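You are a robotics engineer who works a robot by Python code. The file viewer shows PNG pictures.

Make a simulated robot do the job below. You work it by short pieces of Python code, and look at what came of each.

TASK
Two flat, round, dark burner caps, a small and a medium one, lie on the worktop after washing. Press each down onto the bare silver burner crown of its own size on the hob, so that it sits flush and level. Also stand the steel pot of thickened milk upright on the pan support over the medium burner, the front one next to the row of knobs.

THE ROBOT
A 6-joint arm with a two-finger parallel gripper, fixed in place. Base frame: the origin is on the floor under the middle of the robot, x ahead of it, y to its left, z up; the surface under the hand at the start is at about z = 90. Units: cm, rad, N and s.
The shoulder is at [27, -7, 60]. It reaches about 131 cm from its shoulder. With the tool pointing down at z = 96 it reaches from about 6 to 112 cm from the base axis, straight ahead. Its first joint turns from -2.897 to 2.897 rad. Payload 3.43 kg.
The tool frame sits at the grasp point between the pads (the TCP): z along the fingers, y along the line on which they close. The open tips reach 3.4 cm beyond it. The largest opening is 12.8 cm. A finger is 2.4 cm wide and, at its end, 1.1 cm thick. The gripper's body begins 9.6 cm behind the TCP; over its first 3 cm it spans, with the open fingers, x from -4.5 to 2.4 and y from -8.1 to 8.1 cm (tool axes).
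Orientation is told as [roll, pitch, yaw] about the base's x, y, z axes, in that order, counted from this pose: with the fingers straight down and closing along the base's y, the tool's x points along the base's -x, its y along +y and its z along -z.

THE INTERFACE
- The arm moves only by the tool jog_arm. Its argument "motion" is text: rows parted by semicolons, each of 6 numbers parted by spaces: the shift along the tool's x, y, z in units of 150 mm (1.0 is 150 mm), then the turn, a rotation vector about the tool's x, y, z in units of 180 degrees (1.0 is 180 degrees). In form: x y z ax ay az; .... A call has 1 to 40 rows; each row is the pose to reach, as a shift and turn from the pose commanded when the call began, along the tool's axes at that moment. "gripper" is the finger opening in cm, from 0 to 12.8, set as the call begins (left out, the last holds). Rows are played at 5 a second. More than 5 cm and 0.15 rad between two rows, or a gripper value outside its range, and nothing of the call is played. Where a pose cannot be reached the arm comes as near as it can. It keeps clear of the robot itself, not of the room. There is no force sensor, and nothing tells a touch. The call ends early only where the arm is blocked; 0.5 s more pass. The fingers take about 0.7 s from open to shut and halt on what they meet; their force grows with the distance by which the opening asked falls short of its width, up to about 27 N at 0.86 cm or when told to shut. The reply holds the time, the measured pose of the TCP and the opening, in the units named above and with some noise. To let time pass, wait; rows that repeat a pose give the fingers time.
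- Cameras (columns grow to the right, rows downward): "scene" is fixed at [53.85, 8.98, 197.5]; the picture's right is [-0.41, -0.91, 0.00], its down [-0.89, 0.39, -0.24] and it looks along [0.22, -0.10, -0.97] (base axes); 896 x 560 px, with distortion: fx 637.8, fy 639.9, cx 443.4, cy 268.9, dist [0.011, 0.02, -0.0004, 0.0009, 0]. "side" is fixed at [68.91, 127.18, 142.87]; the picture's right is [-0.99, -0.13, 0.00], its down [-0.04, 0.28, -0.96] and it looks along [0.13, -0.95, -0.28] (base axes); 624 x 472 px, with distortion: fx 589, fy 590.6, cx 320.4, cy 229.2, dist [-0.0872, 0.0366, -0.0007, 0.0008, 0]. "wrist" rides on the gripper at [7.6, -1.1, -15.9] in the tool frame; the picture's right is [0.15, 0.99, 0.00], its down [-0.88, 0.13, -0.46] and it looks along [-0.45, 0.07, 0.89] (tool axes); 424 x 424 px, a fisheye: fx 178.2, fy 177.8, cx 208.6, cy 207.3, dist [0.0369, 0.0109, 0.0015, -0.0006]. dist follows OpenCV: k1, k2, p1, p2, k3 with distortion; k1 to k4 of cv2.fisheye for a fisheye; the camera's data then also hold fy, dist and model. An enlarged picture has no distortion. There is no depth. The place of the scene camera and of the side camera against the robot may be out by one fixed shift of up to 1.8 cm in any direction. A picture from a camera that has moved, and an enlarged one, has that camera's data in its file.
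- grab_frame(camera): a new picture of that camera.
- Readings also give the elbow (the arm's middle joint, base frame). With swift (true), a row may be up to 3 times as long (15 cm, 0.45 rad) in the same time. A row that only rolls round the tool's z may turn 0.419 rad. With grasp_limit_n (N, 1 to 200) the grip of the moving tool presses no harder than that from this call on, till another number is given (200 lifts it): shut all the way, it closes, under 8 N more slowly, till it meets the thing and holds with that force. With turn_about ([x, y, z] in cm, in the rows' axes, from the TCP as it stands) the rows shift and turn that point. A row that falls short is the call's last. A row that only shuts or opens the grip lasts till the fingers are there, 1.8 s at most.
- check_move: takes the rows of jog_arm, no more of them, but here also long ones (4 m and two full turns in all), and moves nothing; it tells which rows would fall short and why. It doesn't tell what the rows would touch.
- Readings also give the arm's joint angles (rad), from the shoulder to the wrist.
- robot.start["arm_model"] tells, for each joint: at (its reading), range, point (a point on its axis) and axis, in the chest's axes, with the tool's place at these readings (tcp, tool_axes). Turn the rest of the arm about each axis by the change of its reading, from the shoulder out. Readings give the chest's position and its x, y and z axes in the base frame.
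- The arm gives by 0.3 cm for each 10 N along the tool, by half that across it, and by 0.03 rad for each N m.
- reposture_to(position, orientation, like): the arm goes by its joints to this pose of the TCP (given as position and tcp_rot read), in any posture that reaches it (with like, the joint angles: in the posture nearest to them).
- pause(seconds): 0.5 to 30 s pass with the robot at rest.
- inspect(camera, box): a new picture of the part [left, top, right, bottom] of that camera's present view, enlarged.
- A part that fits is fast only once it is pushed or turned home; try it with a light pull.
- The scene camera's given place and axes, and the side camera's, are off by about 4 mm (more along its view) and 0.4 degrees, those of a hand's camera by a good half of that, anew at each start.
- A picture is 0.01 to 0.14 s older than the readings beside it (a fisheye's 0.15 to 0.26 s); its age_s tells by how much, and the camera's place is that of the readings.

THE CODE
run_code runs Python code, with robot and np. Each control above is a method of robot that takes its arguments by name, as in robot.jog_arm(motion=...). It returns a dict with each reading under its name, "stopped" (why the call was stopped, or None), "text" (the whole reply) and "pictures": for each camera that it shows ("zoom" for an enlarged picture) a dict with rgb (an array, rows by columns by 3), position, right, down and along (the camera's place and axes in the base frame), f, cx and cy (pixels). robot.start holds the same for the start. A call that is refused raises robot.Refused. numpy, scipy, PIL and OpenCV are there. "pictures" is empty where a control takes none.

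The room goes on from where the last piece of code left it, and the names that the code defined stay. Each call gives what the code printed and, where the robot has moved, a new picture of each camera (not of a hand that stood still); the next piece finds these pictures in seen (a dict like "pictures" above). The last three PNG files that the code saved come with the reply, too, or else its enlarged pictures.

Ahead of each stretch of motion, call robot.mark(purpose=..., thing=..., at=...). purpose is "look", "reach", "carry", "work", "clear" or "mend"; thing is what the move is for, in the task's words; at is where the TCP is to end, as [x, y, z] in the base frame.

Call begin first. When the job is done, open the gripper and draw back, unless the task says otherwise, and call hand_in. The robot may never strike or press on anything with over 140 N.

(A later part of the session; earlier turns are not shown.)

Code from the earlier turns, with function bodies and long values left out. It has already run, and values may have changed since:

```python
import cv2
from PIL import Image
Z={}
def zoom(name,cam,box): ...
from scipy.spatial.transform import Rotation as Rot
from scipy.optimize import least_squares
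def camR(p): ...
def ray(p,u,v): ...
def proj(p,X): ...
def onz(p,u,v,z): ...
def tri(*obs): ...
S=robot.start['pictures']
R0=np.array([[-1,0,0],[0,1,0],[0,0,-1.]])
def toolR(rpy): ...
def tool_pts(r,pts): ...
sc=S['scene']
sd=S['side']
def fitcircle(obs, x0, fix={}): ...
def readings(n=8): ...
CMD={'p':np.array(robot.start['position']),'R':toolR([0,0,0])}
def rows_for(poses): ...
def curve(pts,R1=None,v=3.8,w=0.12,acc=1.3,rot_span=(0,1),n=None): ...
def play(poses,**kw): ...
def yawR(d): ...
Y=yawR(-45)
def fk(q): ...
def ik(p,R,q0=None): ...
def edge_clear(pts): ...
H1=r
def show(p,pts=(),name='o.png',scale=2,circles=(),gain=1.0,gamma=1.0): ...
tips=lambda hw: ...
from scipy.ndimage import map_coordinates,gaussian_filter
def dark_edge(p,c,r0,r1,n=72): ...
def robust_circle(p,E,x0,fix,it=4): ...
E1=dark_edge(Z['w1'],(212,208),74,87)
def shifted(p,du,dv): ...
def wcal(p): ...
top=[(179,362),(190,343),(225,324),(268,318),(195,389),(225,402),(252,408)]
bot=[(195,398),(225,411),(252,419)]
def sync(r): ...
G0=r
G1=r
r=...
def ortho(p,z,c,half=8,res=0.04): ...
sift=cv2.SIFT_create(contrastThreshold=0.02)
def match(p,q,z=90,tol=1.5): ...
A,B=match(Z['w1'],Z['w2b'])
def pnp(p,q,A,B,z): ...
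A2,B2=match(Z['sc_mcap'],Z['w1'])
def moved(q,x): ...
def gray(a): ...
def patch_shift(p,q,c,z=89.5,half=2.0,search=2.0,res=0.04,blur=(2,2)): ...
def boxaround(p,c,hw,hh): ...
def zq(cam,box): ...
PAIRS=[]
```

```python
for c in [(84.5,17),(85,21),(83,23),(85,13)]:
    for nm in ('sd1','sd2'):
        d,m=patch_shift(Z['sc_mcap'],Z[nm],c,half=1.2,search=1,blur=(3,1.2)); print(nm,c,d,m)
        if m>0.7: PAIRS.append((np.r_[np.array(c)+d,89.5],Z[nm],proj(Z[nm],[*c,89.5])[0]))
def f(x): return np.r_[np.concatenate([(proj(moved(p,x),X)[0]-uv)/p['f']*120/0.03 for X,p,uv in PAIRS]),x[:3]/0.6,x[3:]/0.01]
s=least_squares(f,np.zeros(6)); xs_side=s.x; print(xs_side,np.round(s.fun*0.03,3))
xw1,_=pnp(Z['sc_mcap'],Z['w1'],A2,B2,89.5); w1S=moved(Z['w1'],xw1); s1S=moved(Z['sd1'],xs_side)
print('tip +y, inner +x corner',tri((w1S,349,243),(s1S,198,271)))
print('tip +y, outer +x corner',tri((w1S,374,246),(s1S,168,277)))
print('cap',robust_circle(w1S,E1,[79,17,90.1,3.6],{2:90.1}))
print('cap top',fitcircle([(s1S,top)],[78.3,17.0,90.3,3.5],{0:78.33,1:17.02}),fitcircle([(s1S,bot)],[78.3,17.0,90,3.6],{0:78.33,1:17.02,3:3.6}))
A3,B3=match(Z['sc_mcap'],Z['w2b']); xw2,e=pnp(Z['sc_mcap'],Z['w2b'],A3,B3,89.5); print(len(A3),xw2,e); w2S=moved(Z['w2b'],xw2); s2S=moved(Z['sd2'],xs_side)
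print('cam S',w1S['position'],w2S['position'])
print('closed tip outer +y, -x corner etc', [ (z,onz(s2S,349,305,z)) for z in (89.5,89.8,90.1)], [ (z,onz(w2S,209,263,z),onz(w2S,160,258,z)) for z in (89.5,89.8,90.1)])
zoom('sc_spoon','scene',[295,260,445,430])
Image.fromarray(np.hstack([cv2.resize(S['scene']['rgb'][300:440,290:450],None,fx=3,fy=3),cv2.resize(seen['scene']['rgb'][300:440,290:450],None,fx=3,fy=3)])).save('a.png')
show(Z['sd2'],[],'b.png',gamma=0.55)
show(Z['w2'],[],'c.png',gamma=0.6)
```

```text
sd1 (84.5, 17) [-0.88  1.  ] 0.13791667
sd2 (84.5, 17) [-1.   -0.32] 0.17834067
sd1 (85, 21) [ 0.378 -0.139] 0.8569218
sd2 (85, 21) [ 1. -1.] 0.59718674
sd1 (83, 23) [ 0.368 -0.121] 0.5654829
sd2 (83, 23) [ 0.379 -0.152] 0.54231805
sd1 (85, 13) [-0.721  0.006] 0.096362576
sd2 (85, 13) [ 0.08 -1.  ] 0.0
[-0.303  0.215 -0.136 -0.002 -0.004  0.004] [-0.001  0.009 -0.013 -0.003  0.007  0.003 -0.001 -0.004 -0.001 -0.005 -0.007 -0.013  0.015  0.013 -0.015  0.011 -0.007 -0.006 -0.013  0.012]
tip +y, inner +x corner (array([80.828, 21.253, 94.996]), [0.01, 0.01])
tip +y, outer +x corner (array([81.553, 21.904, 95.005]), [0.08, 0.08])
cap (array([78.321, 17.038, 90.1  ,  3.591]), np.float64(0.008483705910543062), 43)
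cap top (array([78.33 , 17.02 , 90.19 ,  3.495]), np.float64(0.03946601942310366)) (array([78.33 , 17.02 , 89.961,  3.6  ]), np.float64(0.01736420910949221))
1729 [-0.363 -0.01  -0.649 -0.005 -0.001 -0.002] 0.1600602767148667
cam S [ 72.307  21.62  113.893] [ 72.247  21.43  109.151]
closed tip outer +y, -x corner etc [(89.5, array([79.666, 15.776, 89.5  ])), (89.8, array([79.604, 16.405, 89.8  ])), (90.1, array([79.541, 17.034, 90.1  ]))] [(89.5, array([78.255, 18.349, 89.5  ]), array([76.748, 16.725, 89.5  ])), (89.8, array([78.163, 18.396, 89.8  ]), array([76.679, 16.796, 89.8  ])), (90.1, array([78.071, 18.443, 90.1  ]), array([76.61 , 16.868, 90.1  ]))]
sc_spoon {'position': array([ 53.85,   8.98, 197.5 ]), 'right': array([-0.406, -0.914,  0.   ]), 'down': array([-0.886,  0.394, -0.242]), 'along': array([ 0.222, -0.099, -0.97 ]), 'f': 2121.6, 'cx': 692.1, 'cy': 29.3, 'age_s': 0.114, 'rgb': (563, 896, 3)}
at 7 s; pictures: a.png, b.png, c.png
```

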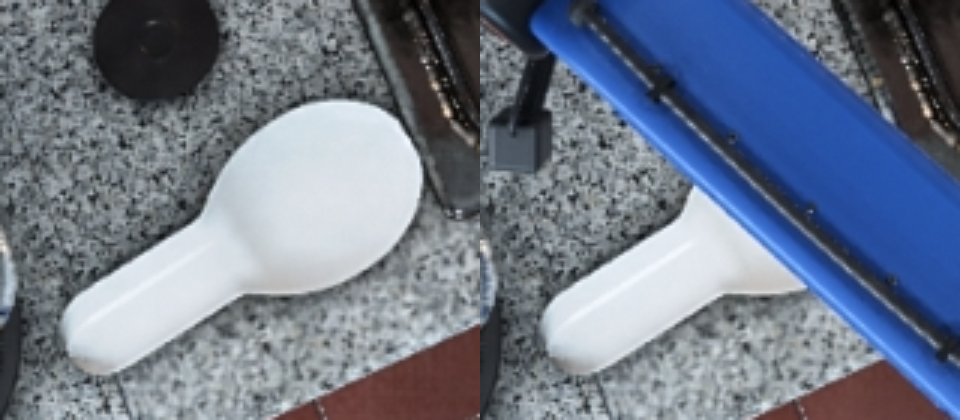

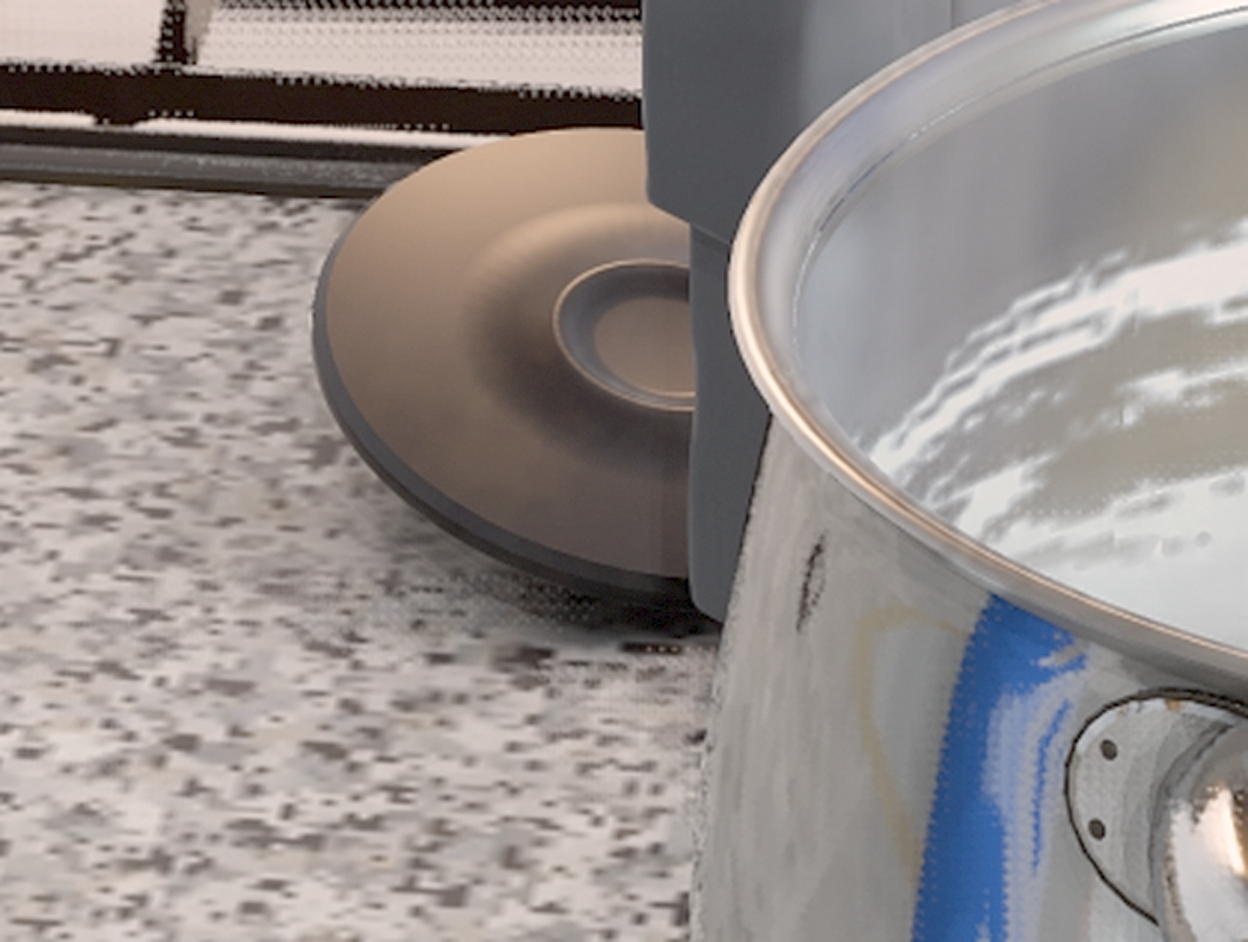

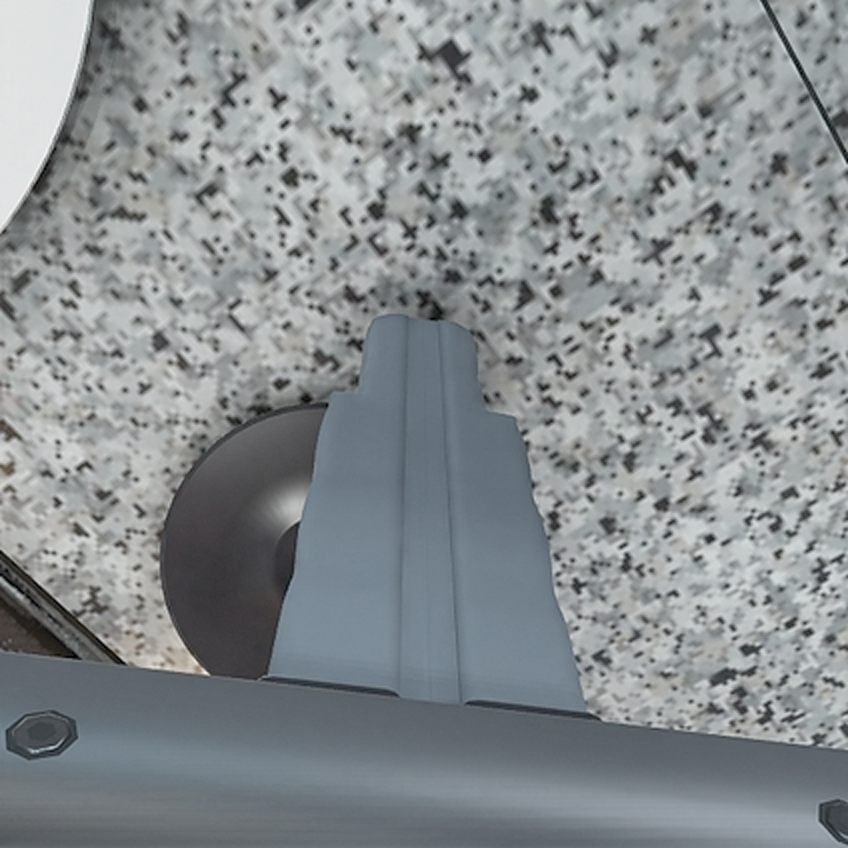

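```python
robot.mark(purpose='mend',thing='medium burner cap',at=[78.9,16.9,97])
r=play(curve([[78.9,16.92,96.8]],Y,acc=0.8)); H2=r
P,Q,_=fk(r['joint angles']); print(P,Rot.from_matrix(Q@R0.T).as_euler('xyz'),r['joint angles'])
zoom('w3','wrist',[138,110,278,250])
zoom('sd3','side',[310,295,366,340])
A3,B3=match(Z['sc_mcap'],Z['w3']); xw3,e=pnp(Z['sc_mcap'],Z['w3'],A3,B3,89.5); print(len(A3),xw3,e); w3S=moved(Z['w3'],xw3); print(w3S['position'])
```

```text
t 8.3 pos [78.93, 16.64, 96.69] rot [-0.002, 0.004, -0.791] w 0.0 stopped None | cmd [78.9  16.92 96.8 ] rows 5 elbow [34.2, -3.7, 116.74]
[78.693 16.702 96.988] [ 0.     0.002 -0.789] [-0.429, 0.066, 0.0, 1.489, 0.002, 1.587, 1.218]
w3 {'position': array([ 72.72,  21.25, 112.64]), 'right': array([ 0.6,  0.8, -0. ]), 'down': array([ 0.713, -0.535,  0.453]), 'along': array([ 0.362, -0.272, -0.892]), 'f': 466.9, 'cx': 213.9, 'cy': 299.6, 'age_s': 0.24, 'rgb': (424, 424, 3)}
sd3 {'position': array([ 68.91, 127.18, 142.87]), 'right': array([-0.991, -0.132,  0.   ]), 'down': array([-0.037,  0.28 , -0.959]), 'along': array([ 0.127, -0.951, -0.282]), 'f': 6138.8, 'cx': 128.0, 'cy': -685.1, 'age_s': 0.098, 'rgb': (471, 624, 3)}
1830 [-0.466  0.018 -0.64  -0.004 -0.001  0.001] 0.14925405991079538
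[ 72.254  21.268 112.   ]
at 8 s; pictures: scene, wrist, side, 064_zoom.png, 065_zoom.png
```

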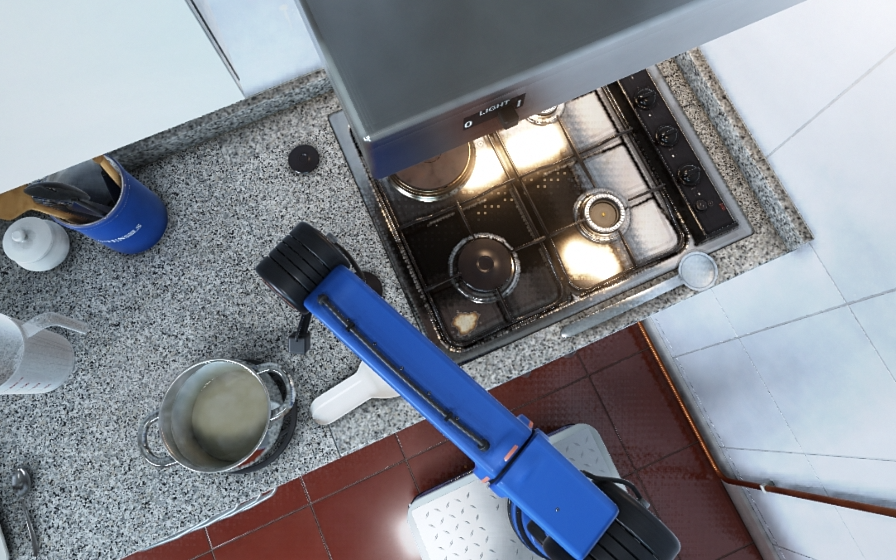

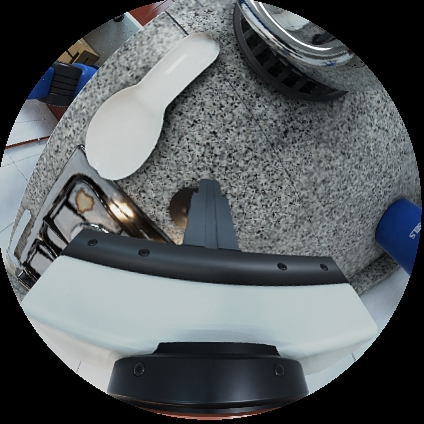

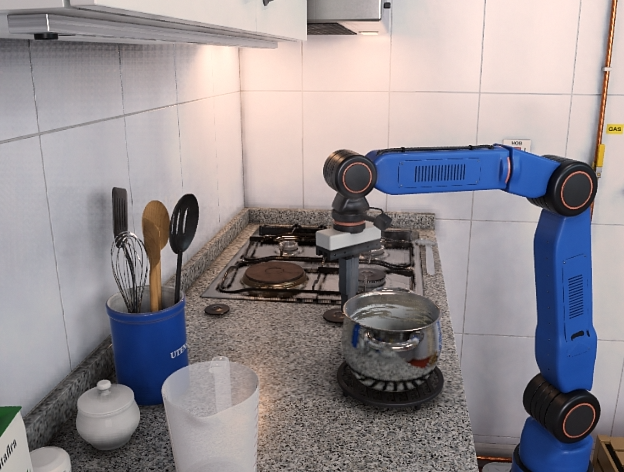

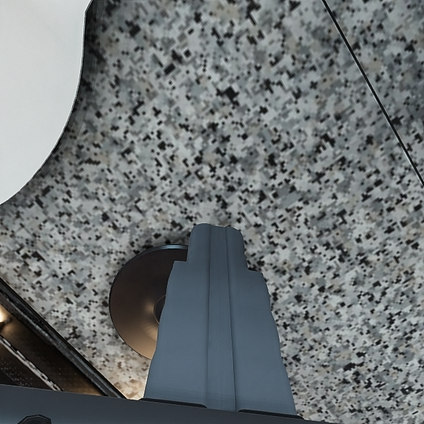

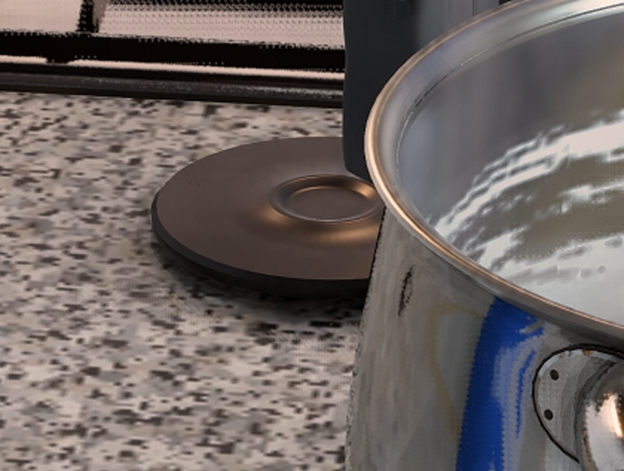

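```python
cs=np.array([onz(w1S,u,v,95.0) for u,v in [(84.5,205),(82.5,266),(349,243),(334,298)]]); print(cs,cs.mean(0))
TIPC=camR(w1S)@(cs.mean(0)-w1S['position']); print('tip centre in cam',TIPC, 'nominal',camR(Z['w1'])@(tool_pts(H1,[[0,0,3.4]])[0]-Z['w1']['position']))
def tipS(pS): return pS['position']+camR(pS).T@TIPC
print(tipS(w1S),tipS(w2S),tipS(w3S))
E3=dark_edge(Z['w3'],(180,305),58,76,120); E3=[e for e in E3 if e[0]<152 or (e[1]<256 and e[0]<185)]
c3=robust_circle(w3S,E3,[80,14,90.1,3.6],{2:90.1,3:3.595}); print(c3)
s3S=moved(Z['sd3'],xs_side)
print(fitcircle([(s3S,[(157,205),(180,170),(240,147),(320,137),(180,243),(240,267),(320,279)])],[80,14,90.19,3.5],{2:90.19}))
show(w3S,E3,'a.png',circles=[c3[0]],gamma=0.7)
```

```text
[[74.24  14.631 95.   ]
 [75.88  13.031 95.   ]
 [80.842 21.252 95.   ]
 [82.403 19.704 95.   ]] [78.341 17.154 95.   ]
tip centre in cam [ 0.008 -2.089 20.222] nominal [-0.095 -1.952 20.662]
[78.342 17.154 95.002] [78.099 16.871 90.225] [78.108 16.831 93.043]
(array([80.427, 12.538, 90.1  ,  3.595]), np.float64(0.04487540925873121), 31)
(array([80.48 , 12.642, 90.19 ,  3.443]), np.float64(0.012690936122282186))
at 8 s; pictures: a.png
```

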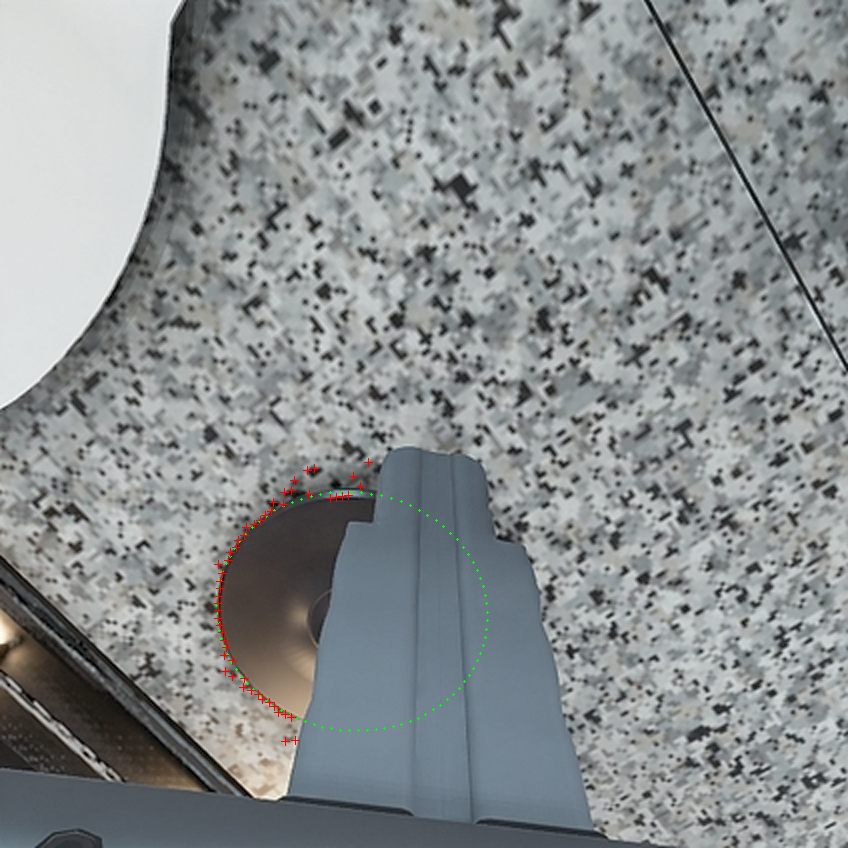

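```python
robot.mark(purpose='mend',thing='medium burner cap',at=[81.18,12.56,93.46])
r=play(curve([[81.18,12.56,97.2],[81.18,12.56,95],[81.18,12.56,93.46]],Y,acc=0.45),gripper=9.0); G2=r
def fkp(r):
    P,Q,_=fk(r['joint angles']); print('fk',P,Rot.from_matrix(Q@R0.T).as_euler('xyz'),r['joint angles'])
fkp(r)
def locate(name,ref='sc_mcap',box=[138,110,278,250]):
    p=zq('wrist',box); Z[name]=p
    A,B=match(Z[ref],p); x,e=pnp(Z[ref],p,A,B,89.5); pS=moved(p,x); Z[name+'S']=pS
    print(name,len(A),x,round(e,2),'tip S',tipS(pS)); return pS
w4S=locate('w4')
zoom('sd4','side',[305,290,361,335])
```

```text
t 10.3 pos [81.19, 12.61, 93.47] rot [0.0, 0.004, -0.791] w 8.99 stopped None | cmd [81.18 12.56 93.46] rows 9 elbow [35.33, -3.84, 116.75]
fk [81.076 12.545 93.667] [ 0.002  0.001 -0.79 ] [-0.346, 0.072, 0.0, 1.55, 0.002, 1.518, 1.136]
w4 844 [-0.559 -0.199 -0.452 -0.002 -0.001  0.001] 0.19 tip S [80.49  12.647 89.979]
sd4 {'position': array([ 68.91, 127.18, 142.87]), 'right': array([-0.991, -0.132,  0.   ]), 'down': array([-0.037,  0.28 , -0.959]), 'along': array([ 0.127, -0.951, -0.282]), 'f': 6138.8, 'cx': 180.5, 'cy': -632.5, 'age_s': 0.098, 'rgb': (471, 624, 3)}
at 10 s; pictures: scene, wrist, side, 068_zoom.png, 069_zoom.png
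```

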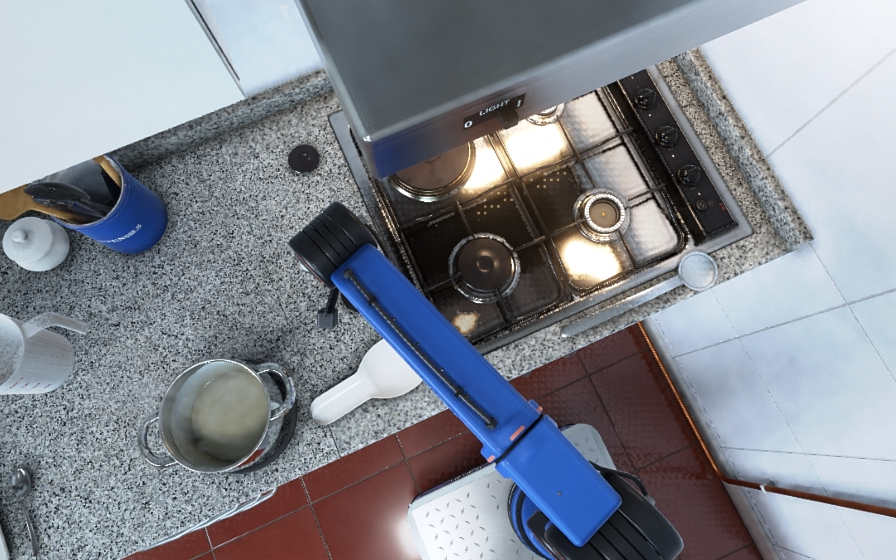

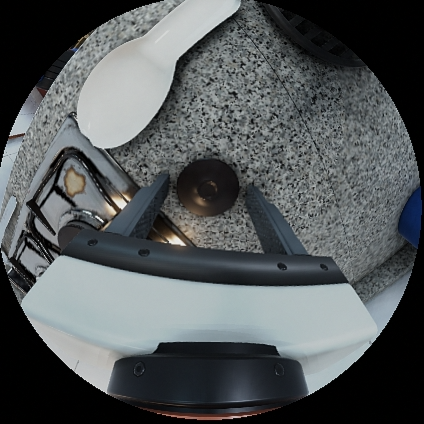

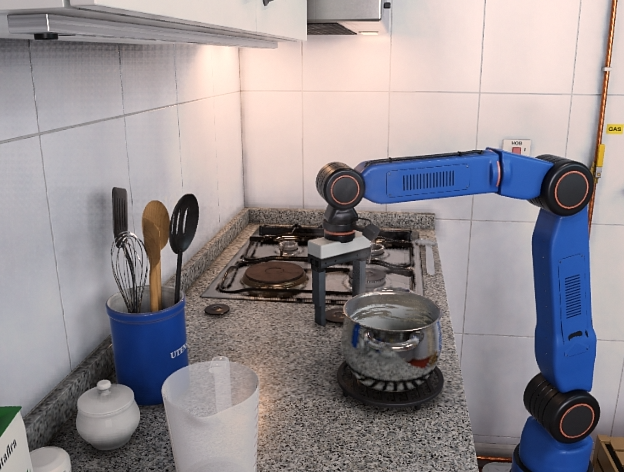

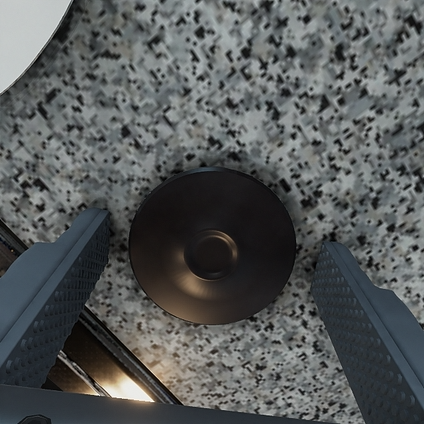

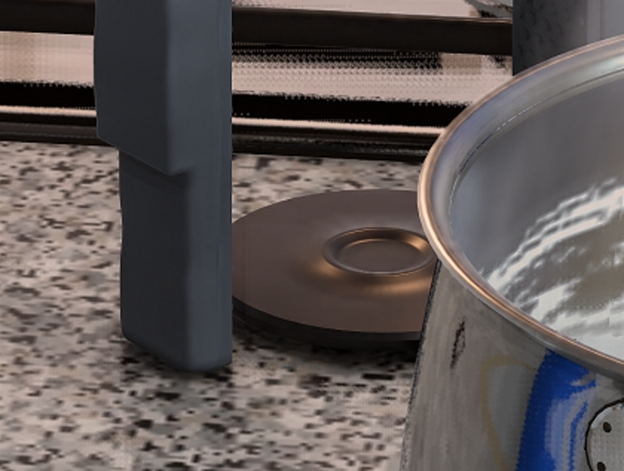

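```python
s4S=moved(Z['sd4'],xs_side)
print(tri((w4S,327,241),(s4S,231,364)),tri((w4S,347,244),(s4S,187,372)))
def ony(p,u,v,y):
    o,d=ray(p,u,v); return o+d*(y-o[1])/d[1]
print(ony(s4S,231,364,12.6+4.21), ony(s4S,187,372,12.6+4.87))
E4=dark_edge(Z['w4'],(212,246),72,90); print(robust_circle(w4S,E4,[80,14,90.1,3.6],{2:90.1}))
show(Z['sd4'],[],'b.png',gamma=0.6)
```

```text
(array([83.043, 16.805, 89.686]), [0.09, 0.09]) (array([83.763, 17.425, 89.719]), [0.0, 0.0])
[82.963 16.81  89.649] [83.754 17.47  89.74 ]
(array([80.422, 12.572, 90.1  ,  3.596]), np.float64(0.015776130851895057), 46)
at 10 s; pictures: b.png
```

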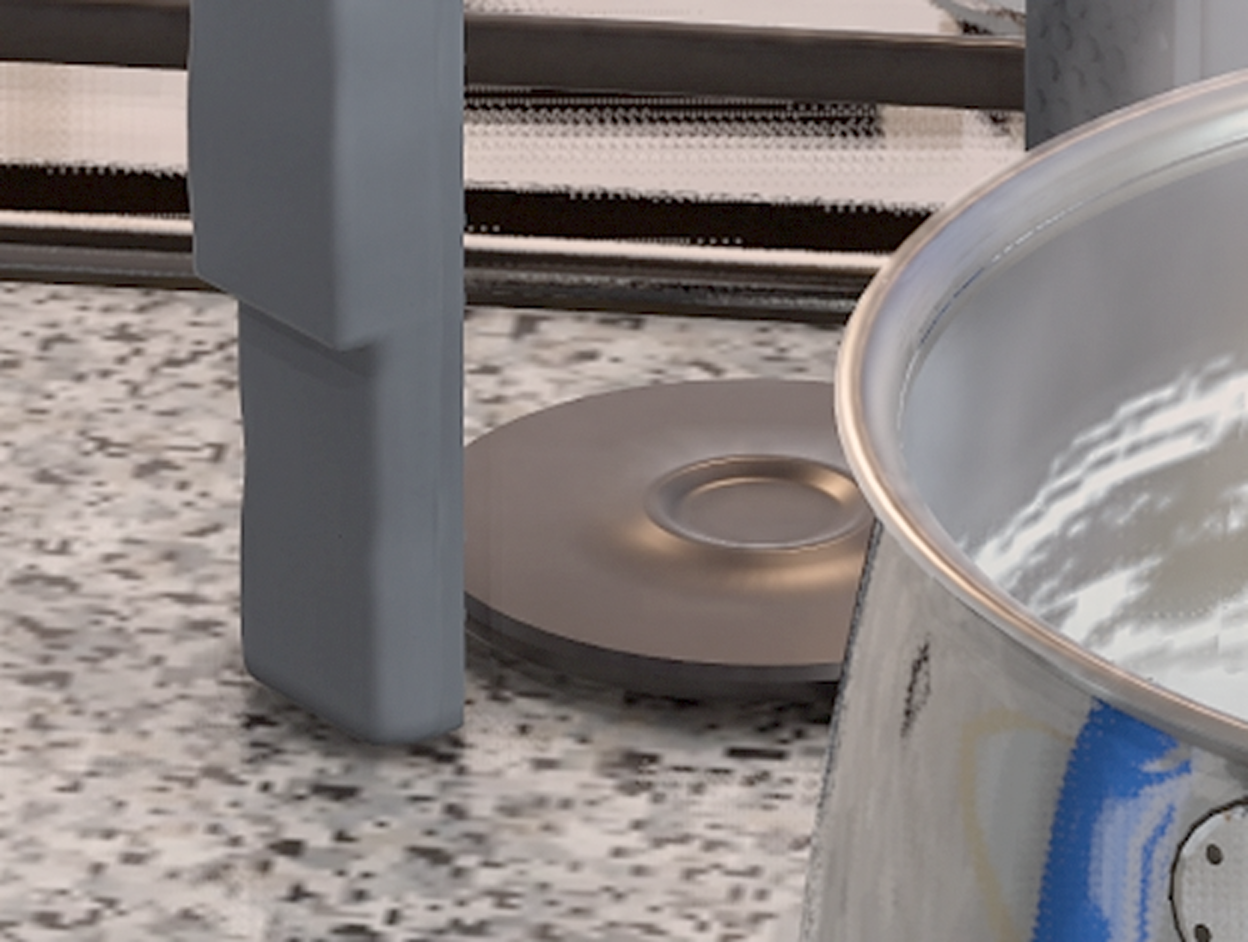

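```python
robot.mark(purpose='mend',thing='medium burner cap',at=[81.18,12.56,93.46])
r=play([(CMD['p'],CMD['R'])]*2,gripper=6.0); G3=r; fkp(r)
w5S=locate('w5')
zoom('sd5','side',[305,290,361,335])
E5=dark_edge(Z['w5'],(212,246),72,90); print(robust_circle(w5S,[e for e in E5 if abs(e[0]-212)<65],[80,14,90.1,3.6],{2:90.1}))
```

```text
t 11.2 pos [81.18, 12.63, 93.48] rot [-0.002, 0.003, -0.791] w 7.1 stopped None | cmd [81.18 12.56 93.46] rows 2 elbow [35.18, -3.83, 116.73]
fk [81.054 12.545 93.707] [-0.001  0.    -0.789] [-0.347, 0.073, 0.0, 1.548, 0.0, 1.522, 1.136]
w5 833 [-0.583 -0.197 -0.652 -0.003 -0.001  0.001] 0.19 tip S [80.454 12.654 89.78 ]
sd5 {'position': array([ 68.91, 127.18, 142.87]), 'right': array([-0.991, -0.132,  0.   ]), 'down': array([-0.037,  0.28 , -0.959]), 'along': array([ 0.127, -0.951, -0.282]), 'f': 6138.8, 'cx': 180.5, 'cy': -632.5, 'age_s': 0.115, 'rgb': (471, 624, 3)}
(array([80.46 , 12.602, 90.1  ,  3.605]), np.float64(0.01635995051874701), 21)
at 11 s; pictures: scene, wrist, side, 072_zoom.png, 073_zoom.png
```

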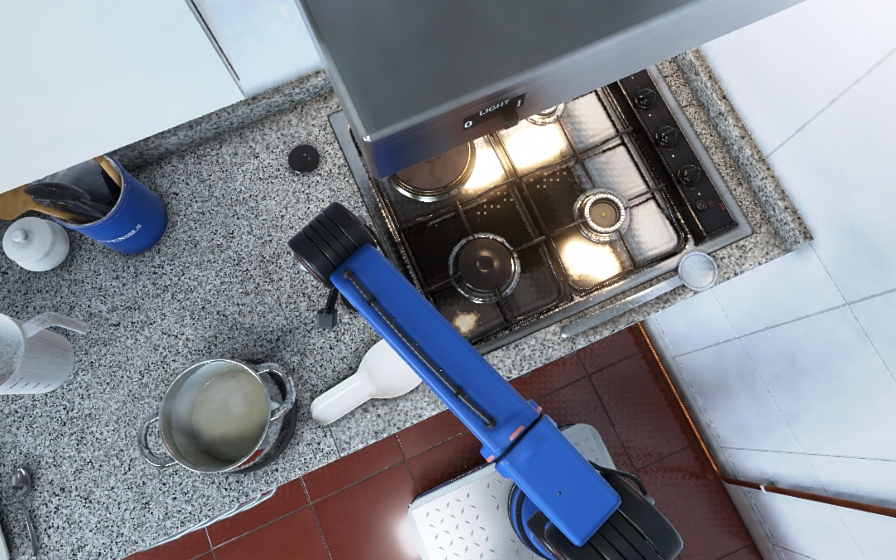

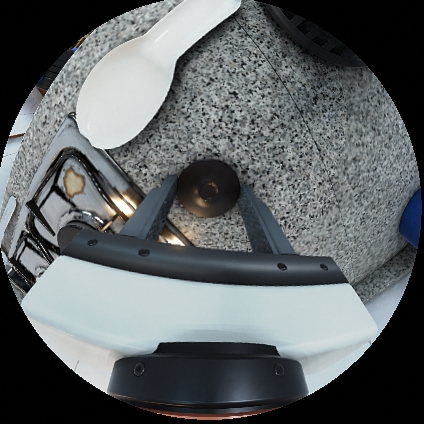

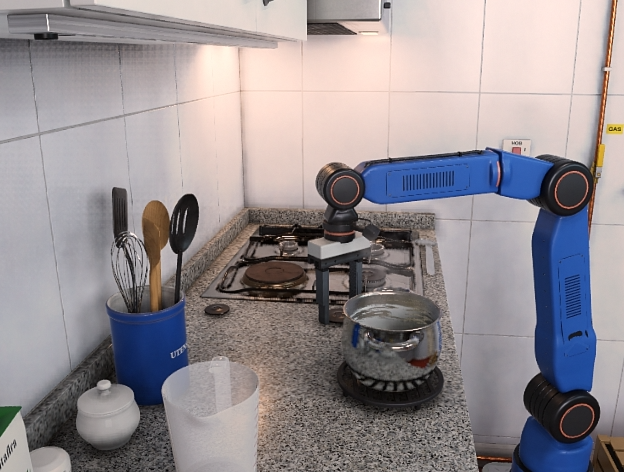

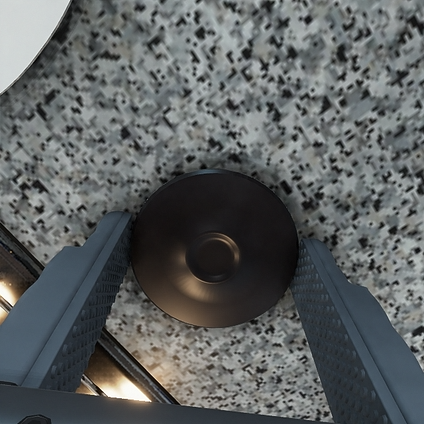

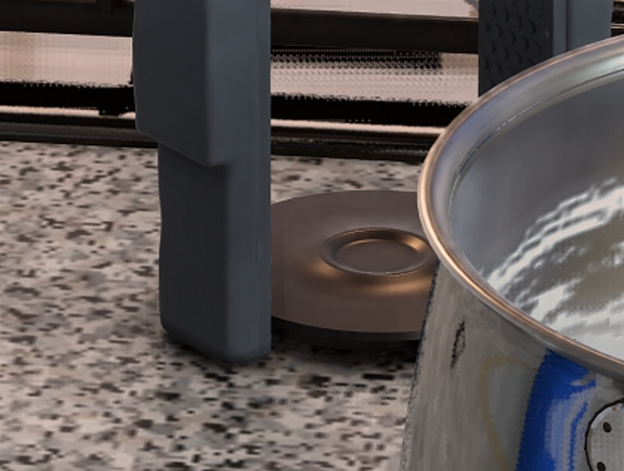

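```python
def sdS(p): return moved(p,xs_side)
print('mcrown S',tri((Z['sc_mcrown'],448,261),(sdS(Z['sd_mcrown']),321,211)))
robot.mark(purpose='carry',thing='medium burner cap',at=[76.5,-31.85,94.7])
ps=curve([[81.18,12.56,102],[77,-24,102.5],[76.5,-31.85,102],[76.5,-31.85,99.5]],Y)
print(np.array([p for p,R in ps]))
r=play(ps+[ps[-1]]); H3=r; fkp(r)
zoom('w6','wrist',[148,110,268,230])
zoom('sd6','side',[338,212,406,270])
zoom('sc6','scene',[555,180,655,250])
```

```text
mcrown S (array([ 75.912, -31.804,  91.273]), [0.01, 0.01])
[[ 81.177  12.538  94.045]
 [ 81.136  12.177  95.759]
 [ 80.954  10.585  98.179]
 [ 80.611   7.586 100.114]
 [ 80.222   4.181 101.224]
 [ 79.819   0.653 101.845]
 [ 79.41   -2.917 102.157]
 [ 79.001  -6.499 102.261]
 [ 78.594 -10.083 102.305]
 [ 78.193 -13.667 102.341]
 [ 77.798 -17.253 102.366]
 [ 77.415 -20.839 102.375]
 [ 77.051 -24.428 102.353]
 [ 76.744 -28.016 102.244]
 [ 76.566 -30.806 101.48 ]
 [ 76.504 -31.79  100.082]
 [ 76.5   -31.85   99.5  ]]
t 15.7 pos [76.59, -31.75, 99.3] rot [0.0, 0.004, -0.789] w 7.1 stopped None | cmd [ 76.5  -31.85  99.5 ] rows 18 elbow [33.14, -10.03, 116.93]
fk [ 76.365 -31.638  99.548] [ 0.001  0.002 -0.789] [0.463, 0.042, 0.0, 1.464, 0.002, 1.637, 0.326]
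w6 {'position': array([ 70.48, -27.25, 115.17]), 'right': array([0.598, 0.801, 0.001]), 'down': array([ 0.714, -0.534,  0.453]), 'along': array([ 0.363, -0.27 , -0.892]), 'f': 552.6, 'cx': 214.2, 'cy': 347.6, 'age_s': 0.258, 'rgb': (424, 424, 3)}
sd6 {'position': array([ 68.91, 127.18, 142.87]), 'right': array([-0.991, -0.132,  0.   ]), 'down': array([-0.037,  0.28 , -0.959]), 'along': array([ 0.127, -0.951, -0.282]), 'f': 4789.7, 'cx': -108.6, 'cy': 139.6, 'age_s': 0.116, 'rgb': (471, 624, 3)}
sc6 {'position': array([ 53.85,   8.98, 197.5 ]), 'right': array([-0.406, -0.914,  0.   ]), 'down': array([-0.886,  0.394, -0.242]), 'along': array([ 0.222, -0.099, -0.97 ]), 'f': 5149.6, 'cx': -854.1, 'cy': 714.4, 'age_s': 0.116, 'rgb': (563, 896, 3)}
at 16 s; pictures: scene, wrist, side, 076_zoom.png, 077_zoom.png, 078_zoom.png
```

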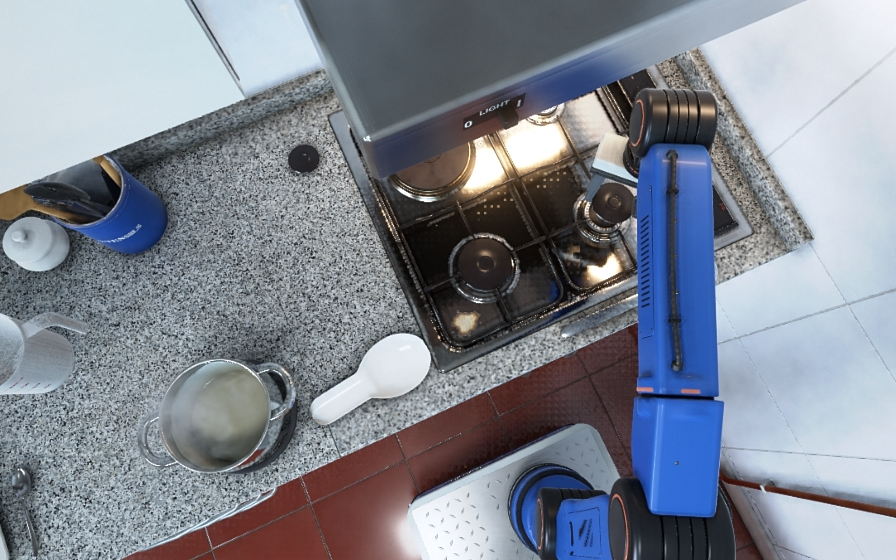

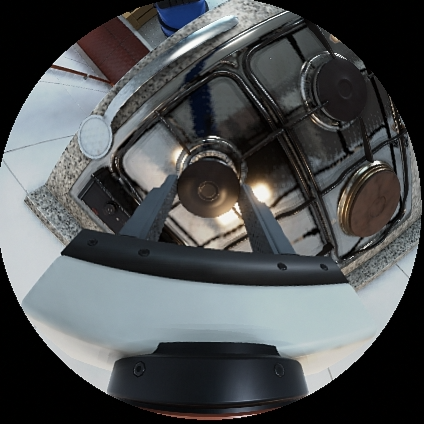

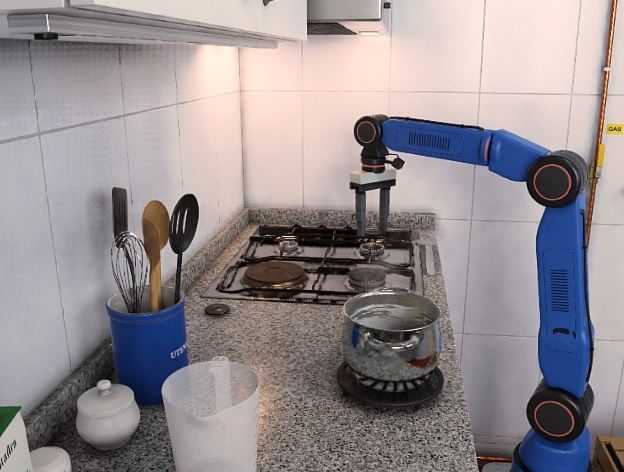

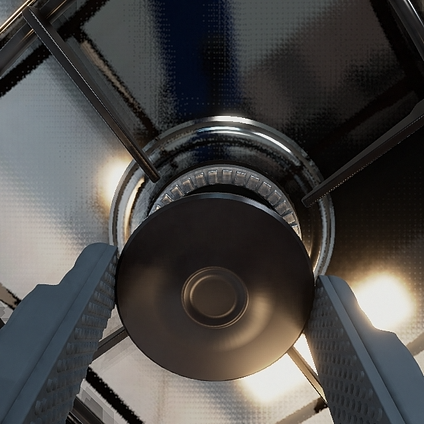

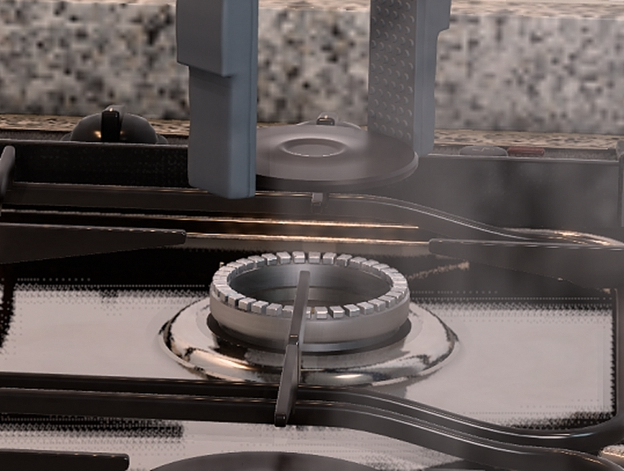

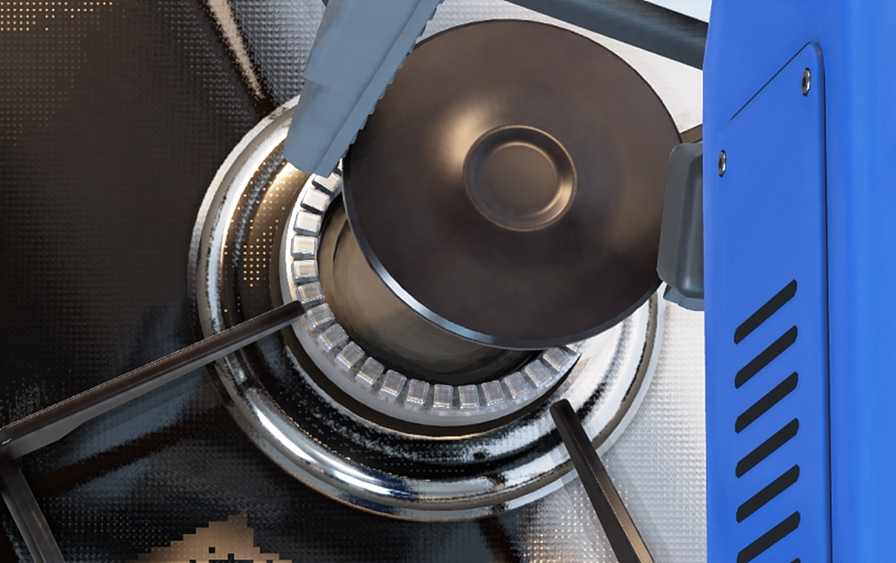

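```python
s6=sdS(Z['sd6'])
capc,e=tri((Z['sc6'],520,177.5),(s6,313,148)); print('cap dimple',capc,e)
crown_sc=[(318,262),(447,139),(577,262),(447,385),(356,172),(540,176),(539,348),(355,347)]
zoom('sd6b','side',[350,222,396,256]); s6b=sdS(Z['sd6b'])
MC,e=tri((Z['sc_mcrown'],447.5,262),(sdS(Z['sd_mcrown']),321,210.5)); print('crown',MC,e)
rimtop_sc=[(349,180),(370,112),(440,37),(520,19),(600,42),(660,100),(420,300),(480,331),(540,339),(600,322),(650,280),(372,246)]
print('cap top face',fitcircle([(Z['sc6'],rimtop_sc)],[76,-31.8,96,3.5],{2:capc[2]-0.2}))
show(Z['sc6'],[],'a.png',scale=1,circles=[[*capc,1.2],[capc[0],capc[1],capc[2]-0.2,3.5],[*MC,2.85],[*MC,3.4]])
show(s6b,[],'b.png',scale=2,circles=[[*capc,1.2],[capc[0],capc[1],capc[2]-0.2,3.5],[*MC,2.85],[*MC,3.4]],gamma=0.8)
```

```text
cap dimple [ 75.931 -32.192  96.042] [0.0, 0.0]
sd6b {'position': array([ 68.91, 127.18, 142.87]), 'right': array([-0.991, -0.132,  0.   ]), 'down': array([-0.037,  0.28 , -0.959]), 'along': array([ 0.127, -0.951, -0.282]), 'f': 7964.0, 'cx': -399.9, 'cy': 103.2, 'age_s': 0.116, 'rgb': (471, 624, 3)}
crown [ 75.902 -31.777  91.293] [0.02, 0.02]
cap top face (array([ 75.966, -32.267,  95.842,   3.497]), np.float64(0.0581614649214135))
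at 16 s; pictures: a.png, b.png
```

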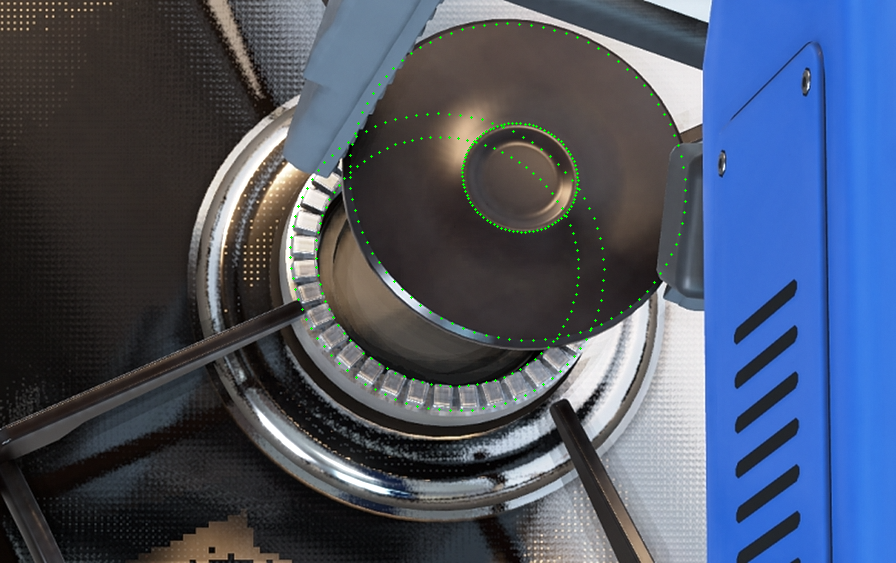

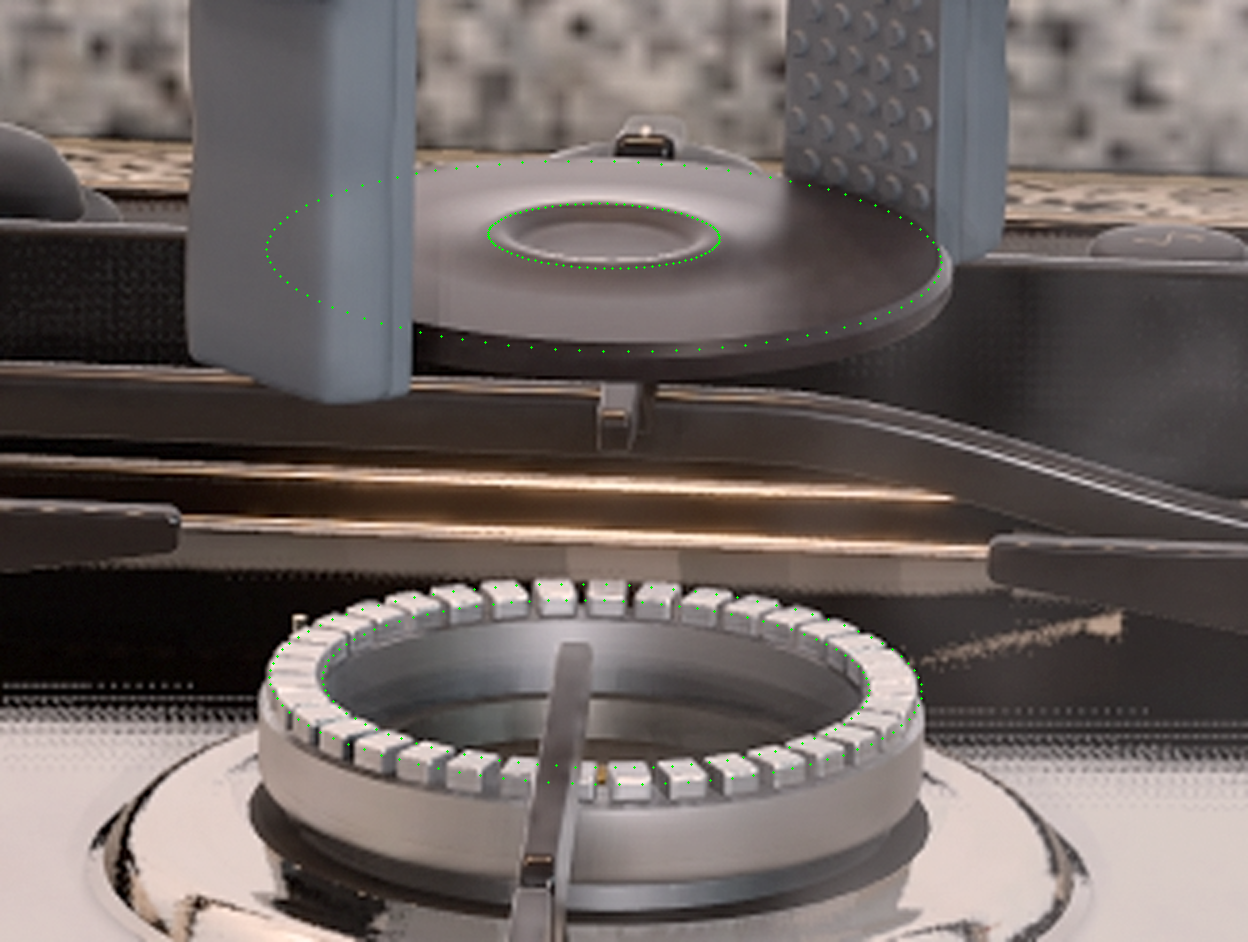

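```python
Z['w6b']=zq('wrist',[170,132,250,212])
robot.mark(purpose='carry',thing='medium burner cap',at=[76.47,-31.42,95.1])
ps=curve([[76.47,-31.42,98],[76.47,-31.42,96.1]],Y,acc=0.6)
r=play(ps+[ps[-1]]); H4=r; fkp(r)
zoom('w7','wrist',[148,110,268,230])
zoom('sd7','side',[350,226,396,260])
zoom('sc7','scene',[555,180,655,250])
```

```text
t 17.1 pos [76.37, -31.52, 95.84] rot [0.0, 0.004, -0.791] w 7.1 stopped None | cmd [ 76.47 -31.42  96.1 ] rows 6 elbow [32.54, -9.6, 117.27]
fk [ 76.158 -31.412  96.128] [ 0.001  0.003 -0.791] [0.461, 0.03, 0.0, 1.548, 0.002, 1.566, 0.33]
w7 {'position': array([ 70.27, -26.81, 111.77]), 'right': array([ 0.6,  0.8, -0. ]), 'down': array([ 0.713, -0.534,  0.453]), 'along': array([ 0.362, -0.272, -0.891]), 'f': 552.6, 'cx': 214.2, 'cy': 347.6, 'age_s': 0.259, 'rgb': (424, 424, 3)}
sd7 {'position': array([ 68.91, 127.18, 142.87]), 'right': array([-0.991, -0.132,  0.   ]), 'down': array([-0.037,  0.28 , -0.959]), 'along': array([ 0.127, -0.951, -0.282]), 'f': 7964.0, 'cx': -399.9, 'cy': 48.8, 'age_s': 0.116, 'rgb': (471, 624, 3)}
sc7 {'position': array([ 53.85,   8.98, 197.5 ]), 'right': array([-0.406, -0.914,  0.   ]), 'down': array([-0.886,  0.394, -0.242]), 'along': array([ 0.222, -0.099, -0.97 ]), 'f': 5149.6, 'cx': -854.1, 'cy': 714.4, 'age_s': 0.116, 'rgb': (563, 896, 3)}
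at 17 s; pictures: scene, wrist, side, 083_zoom.png, 084_zoom.png, 085_zoom.png
```

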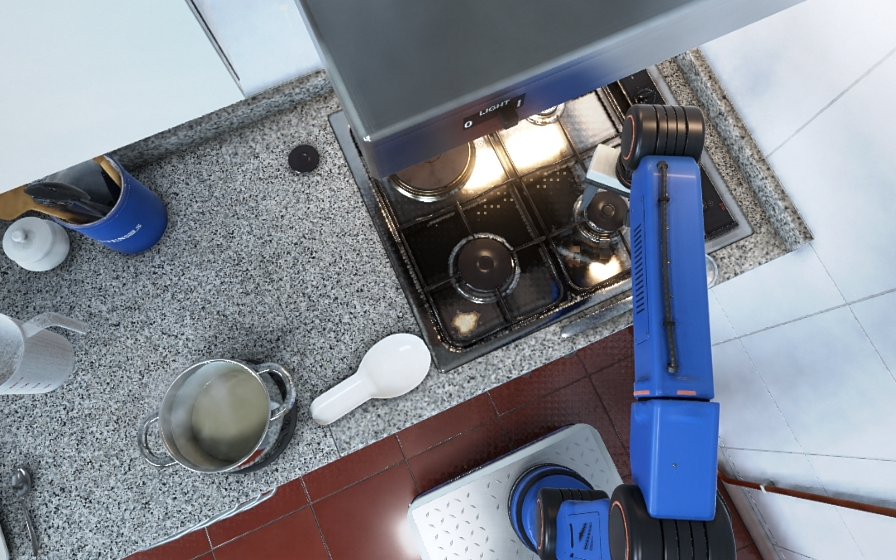

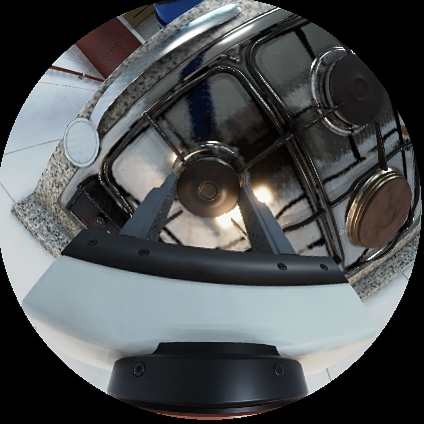

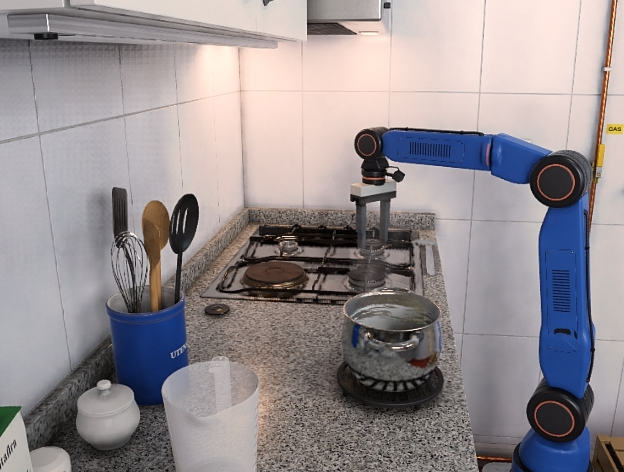

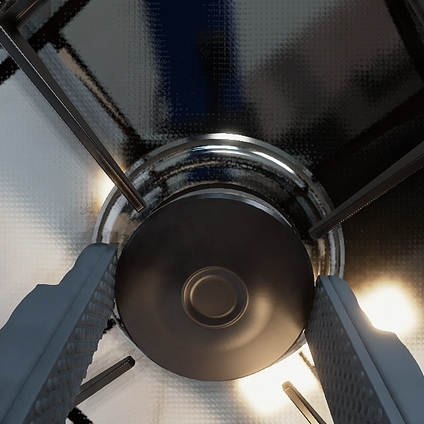

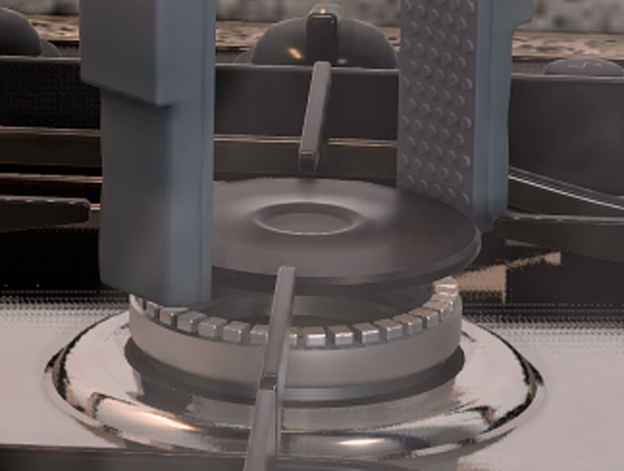

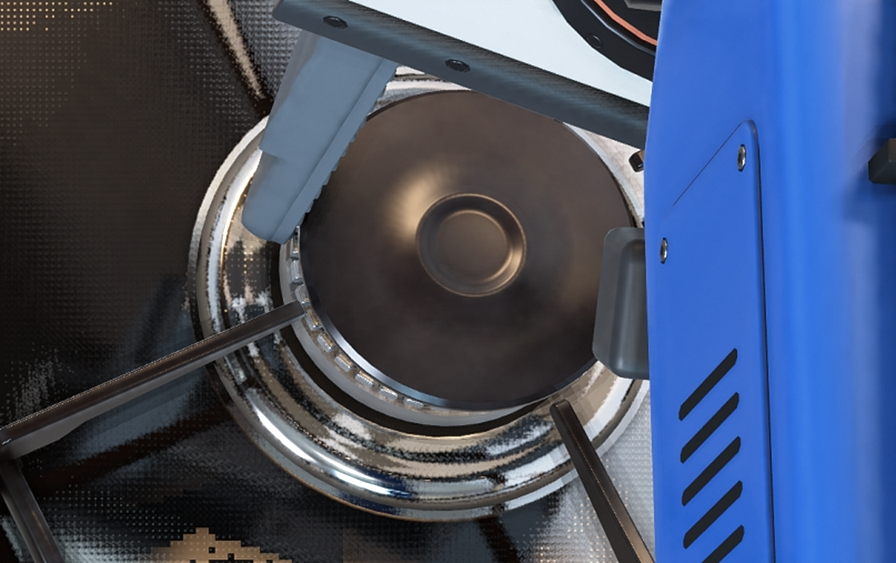

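```python
s7=sdS(Z['sd7'])
capc,e=tri((Z['sc7'],471,244.5),(s7,307,217.5)); print('cap dimple',capc,e,'crown',MC,'diff',MC-capc)
show(Z['sc7'],[],'a.png',scale=1,circles=[[*capc,1.2],[capc[0],capc[1],capc[2]-0.17,3.5],[*MC,3.4]])
show(s7,[],'b.png',scale=2,circles=[[*capc,1.2],[capc[0],capc[1],capc[2]-0.17,3.5],[*MC,3.4]],gamma=0.8)
```

```text
cap dimple [ 75.721 -31.847  92.781] [0.0, 0.0] crown [ 75.902 -31.777  91.293] diff [ 0.181  0.07  -1.489]
at 17 s; pictures: a.png, b.png
```

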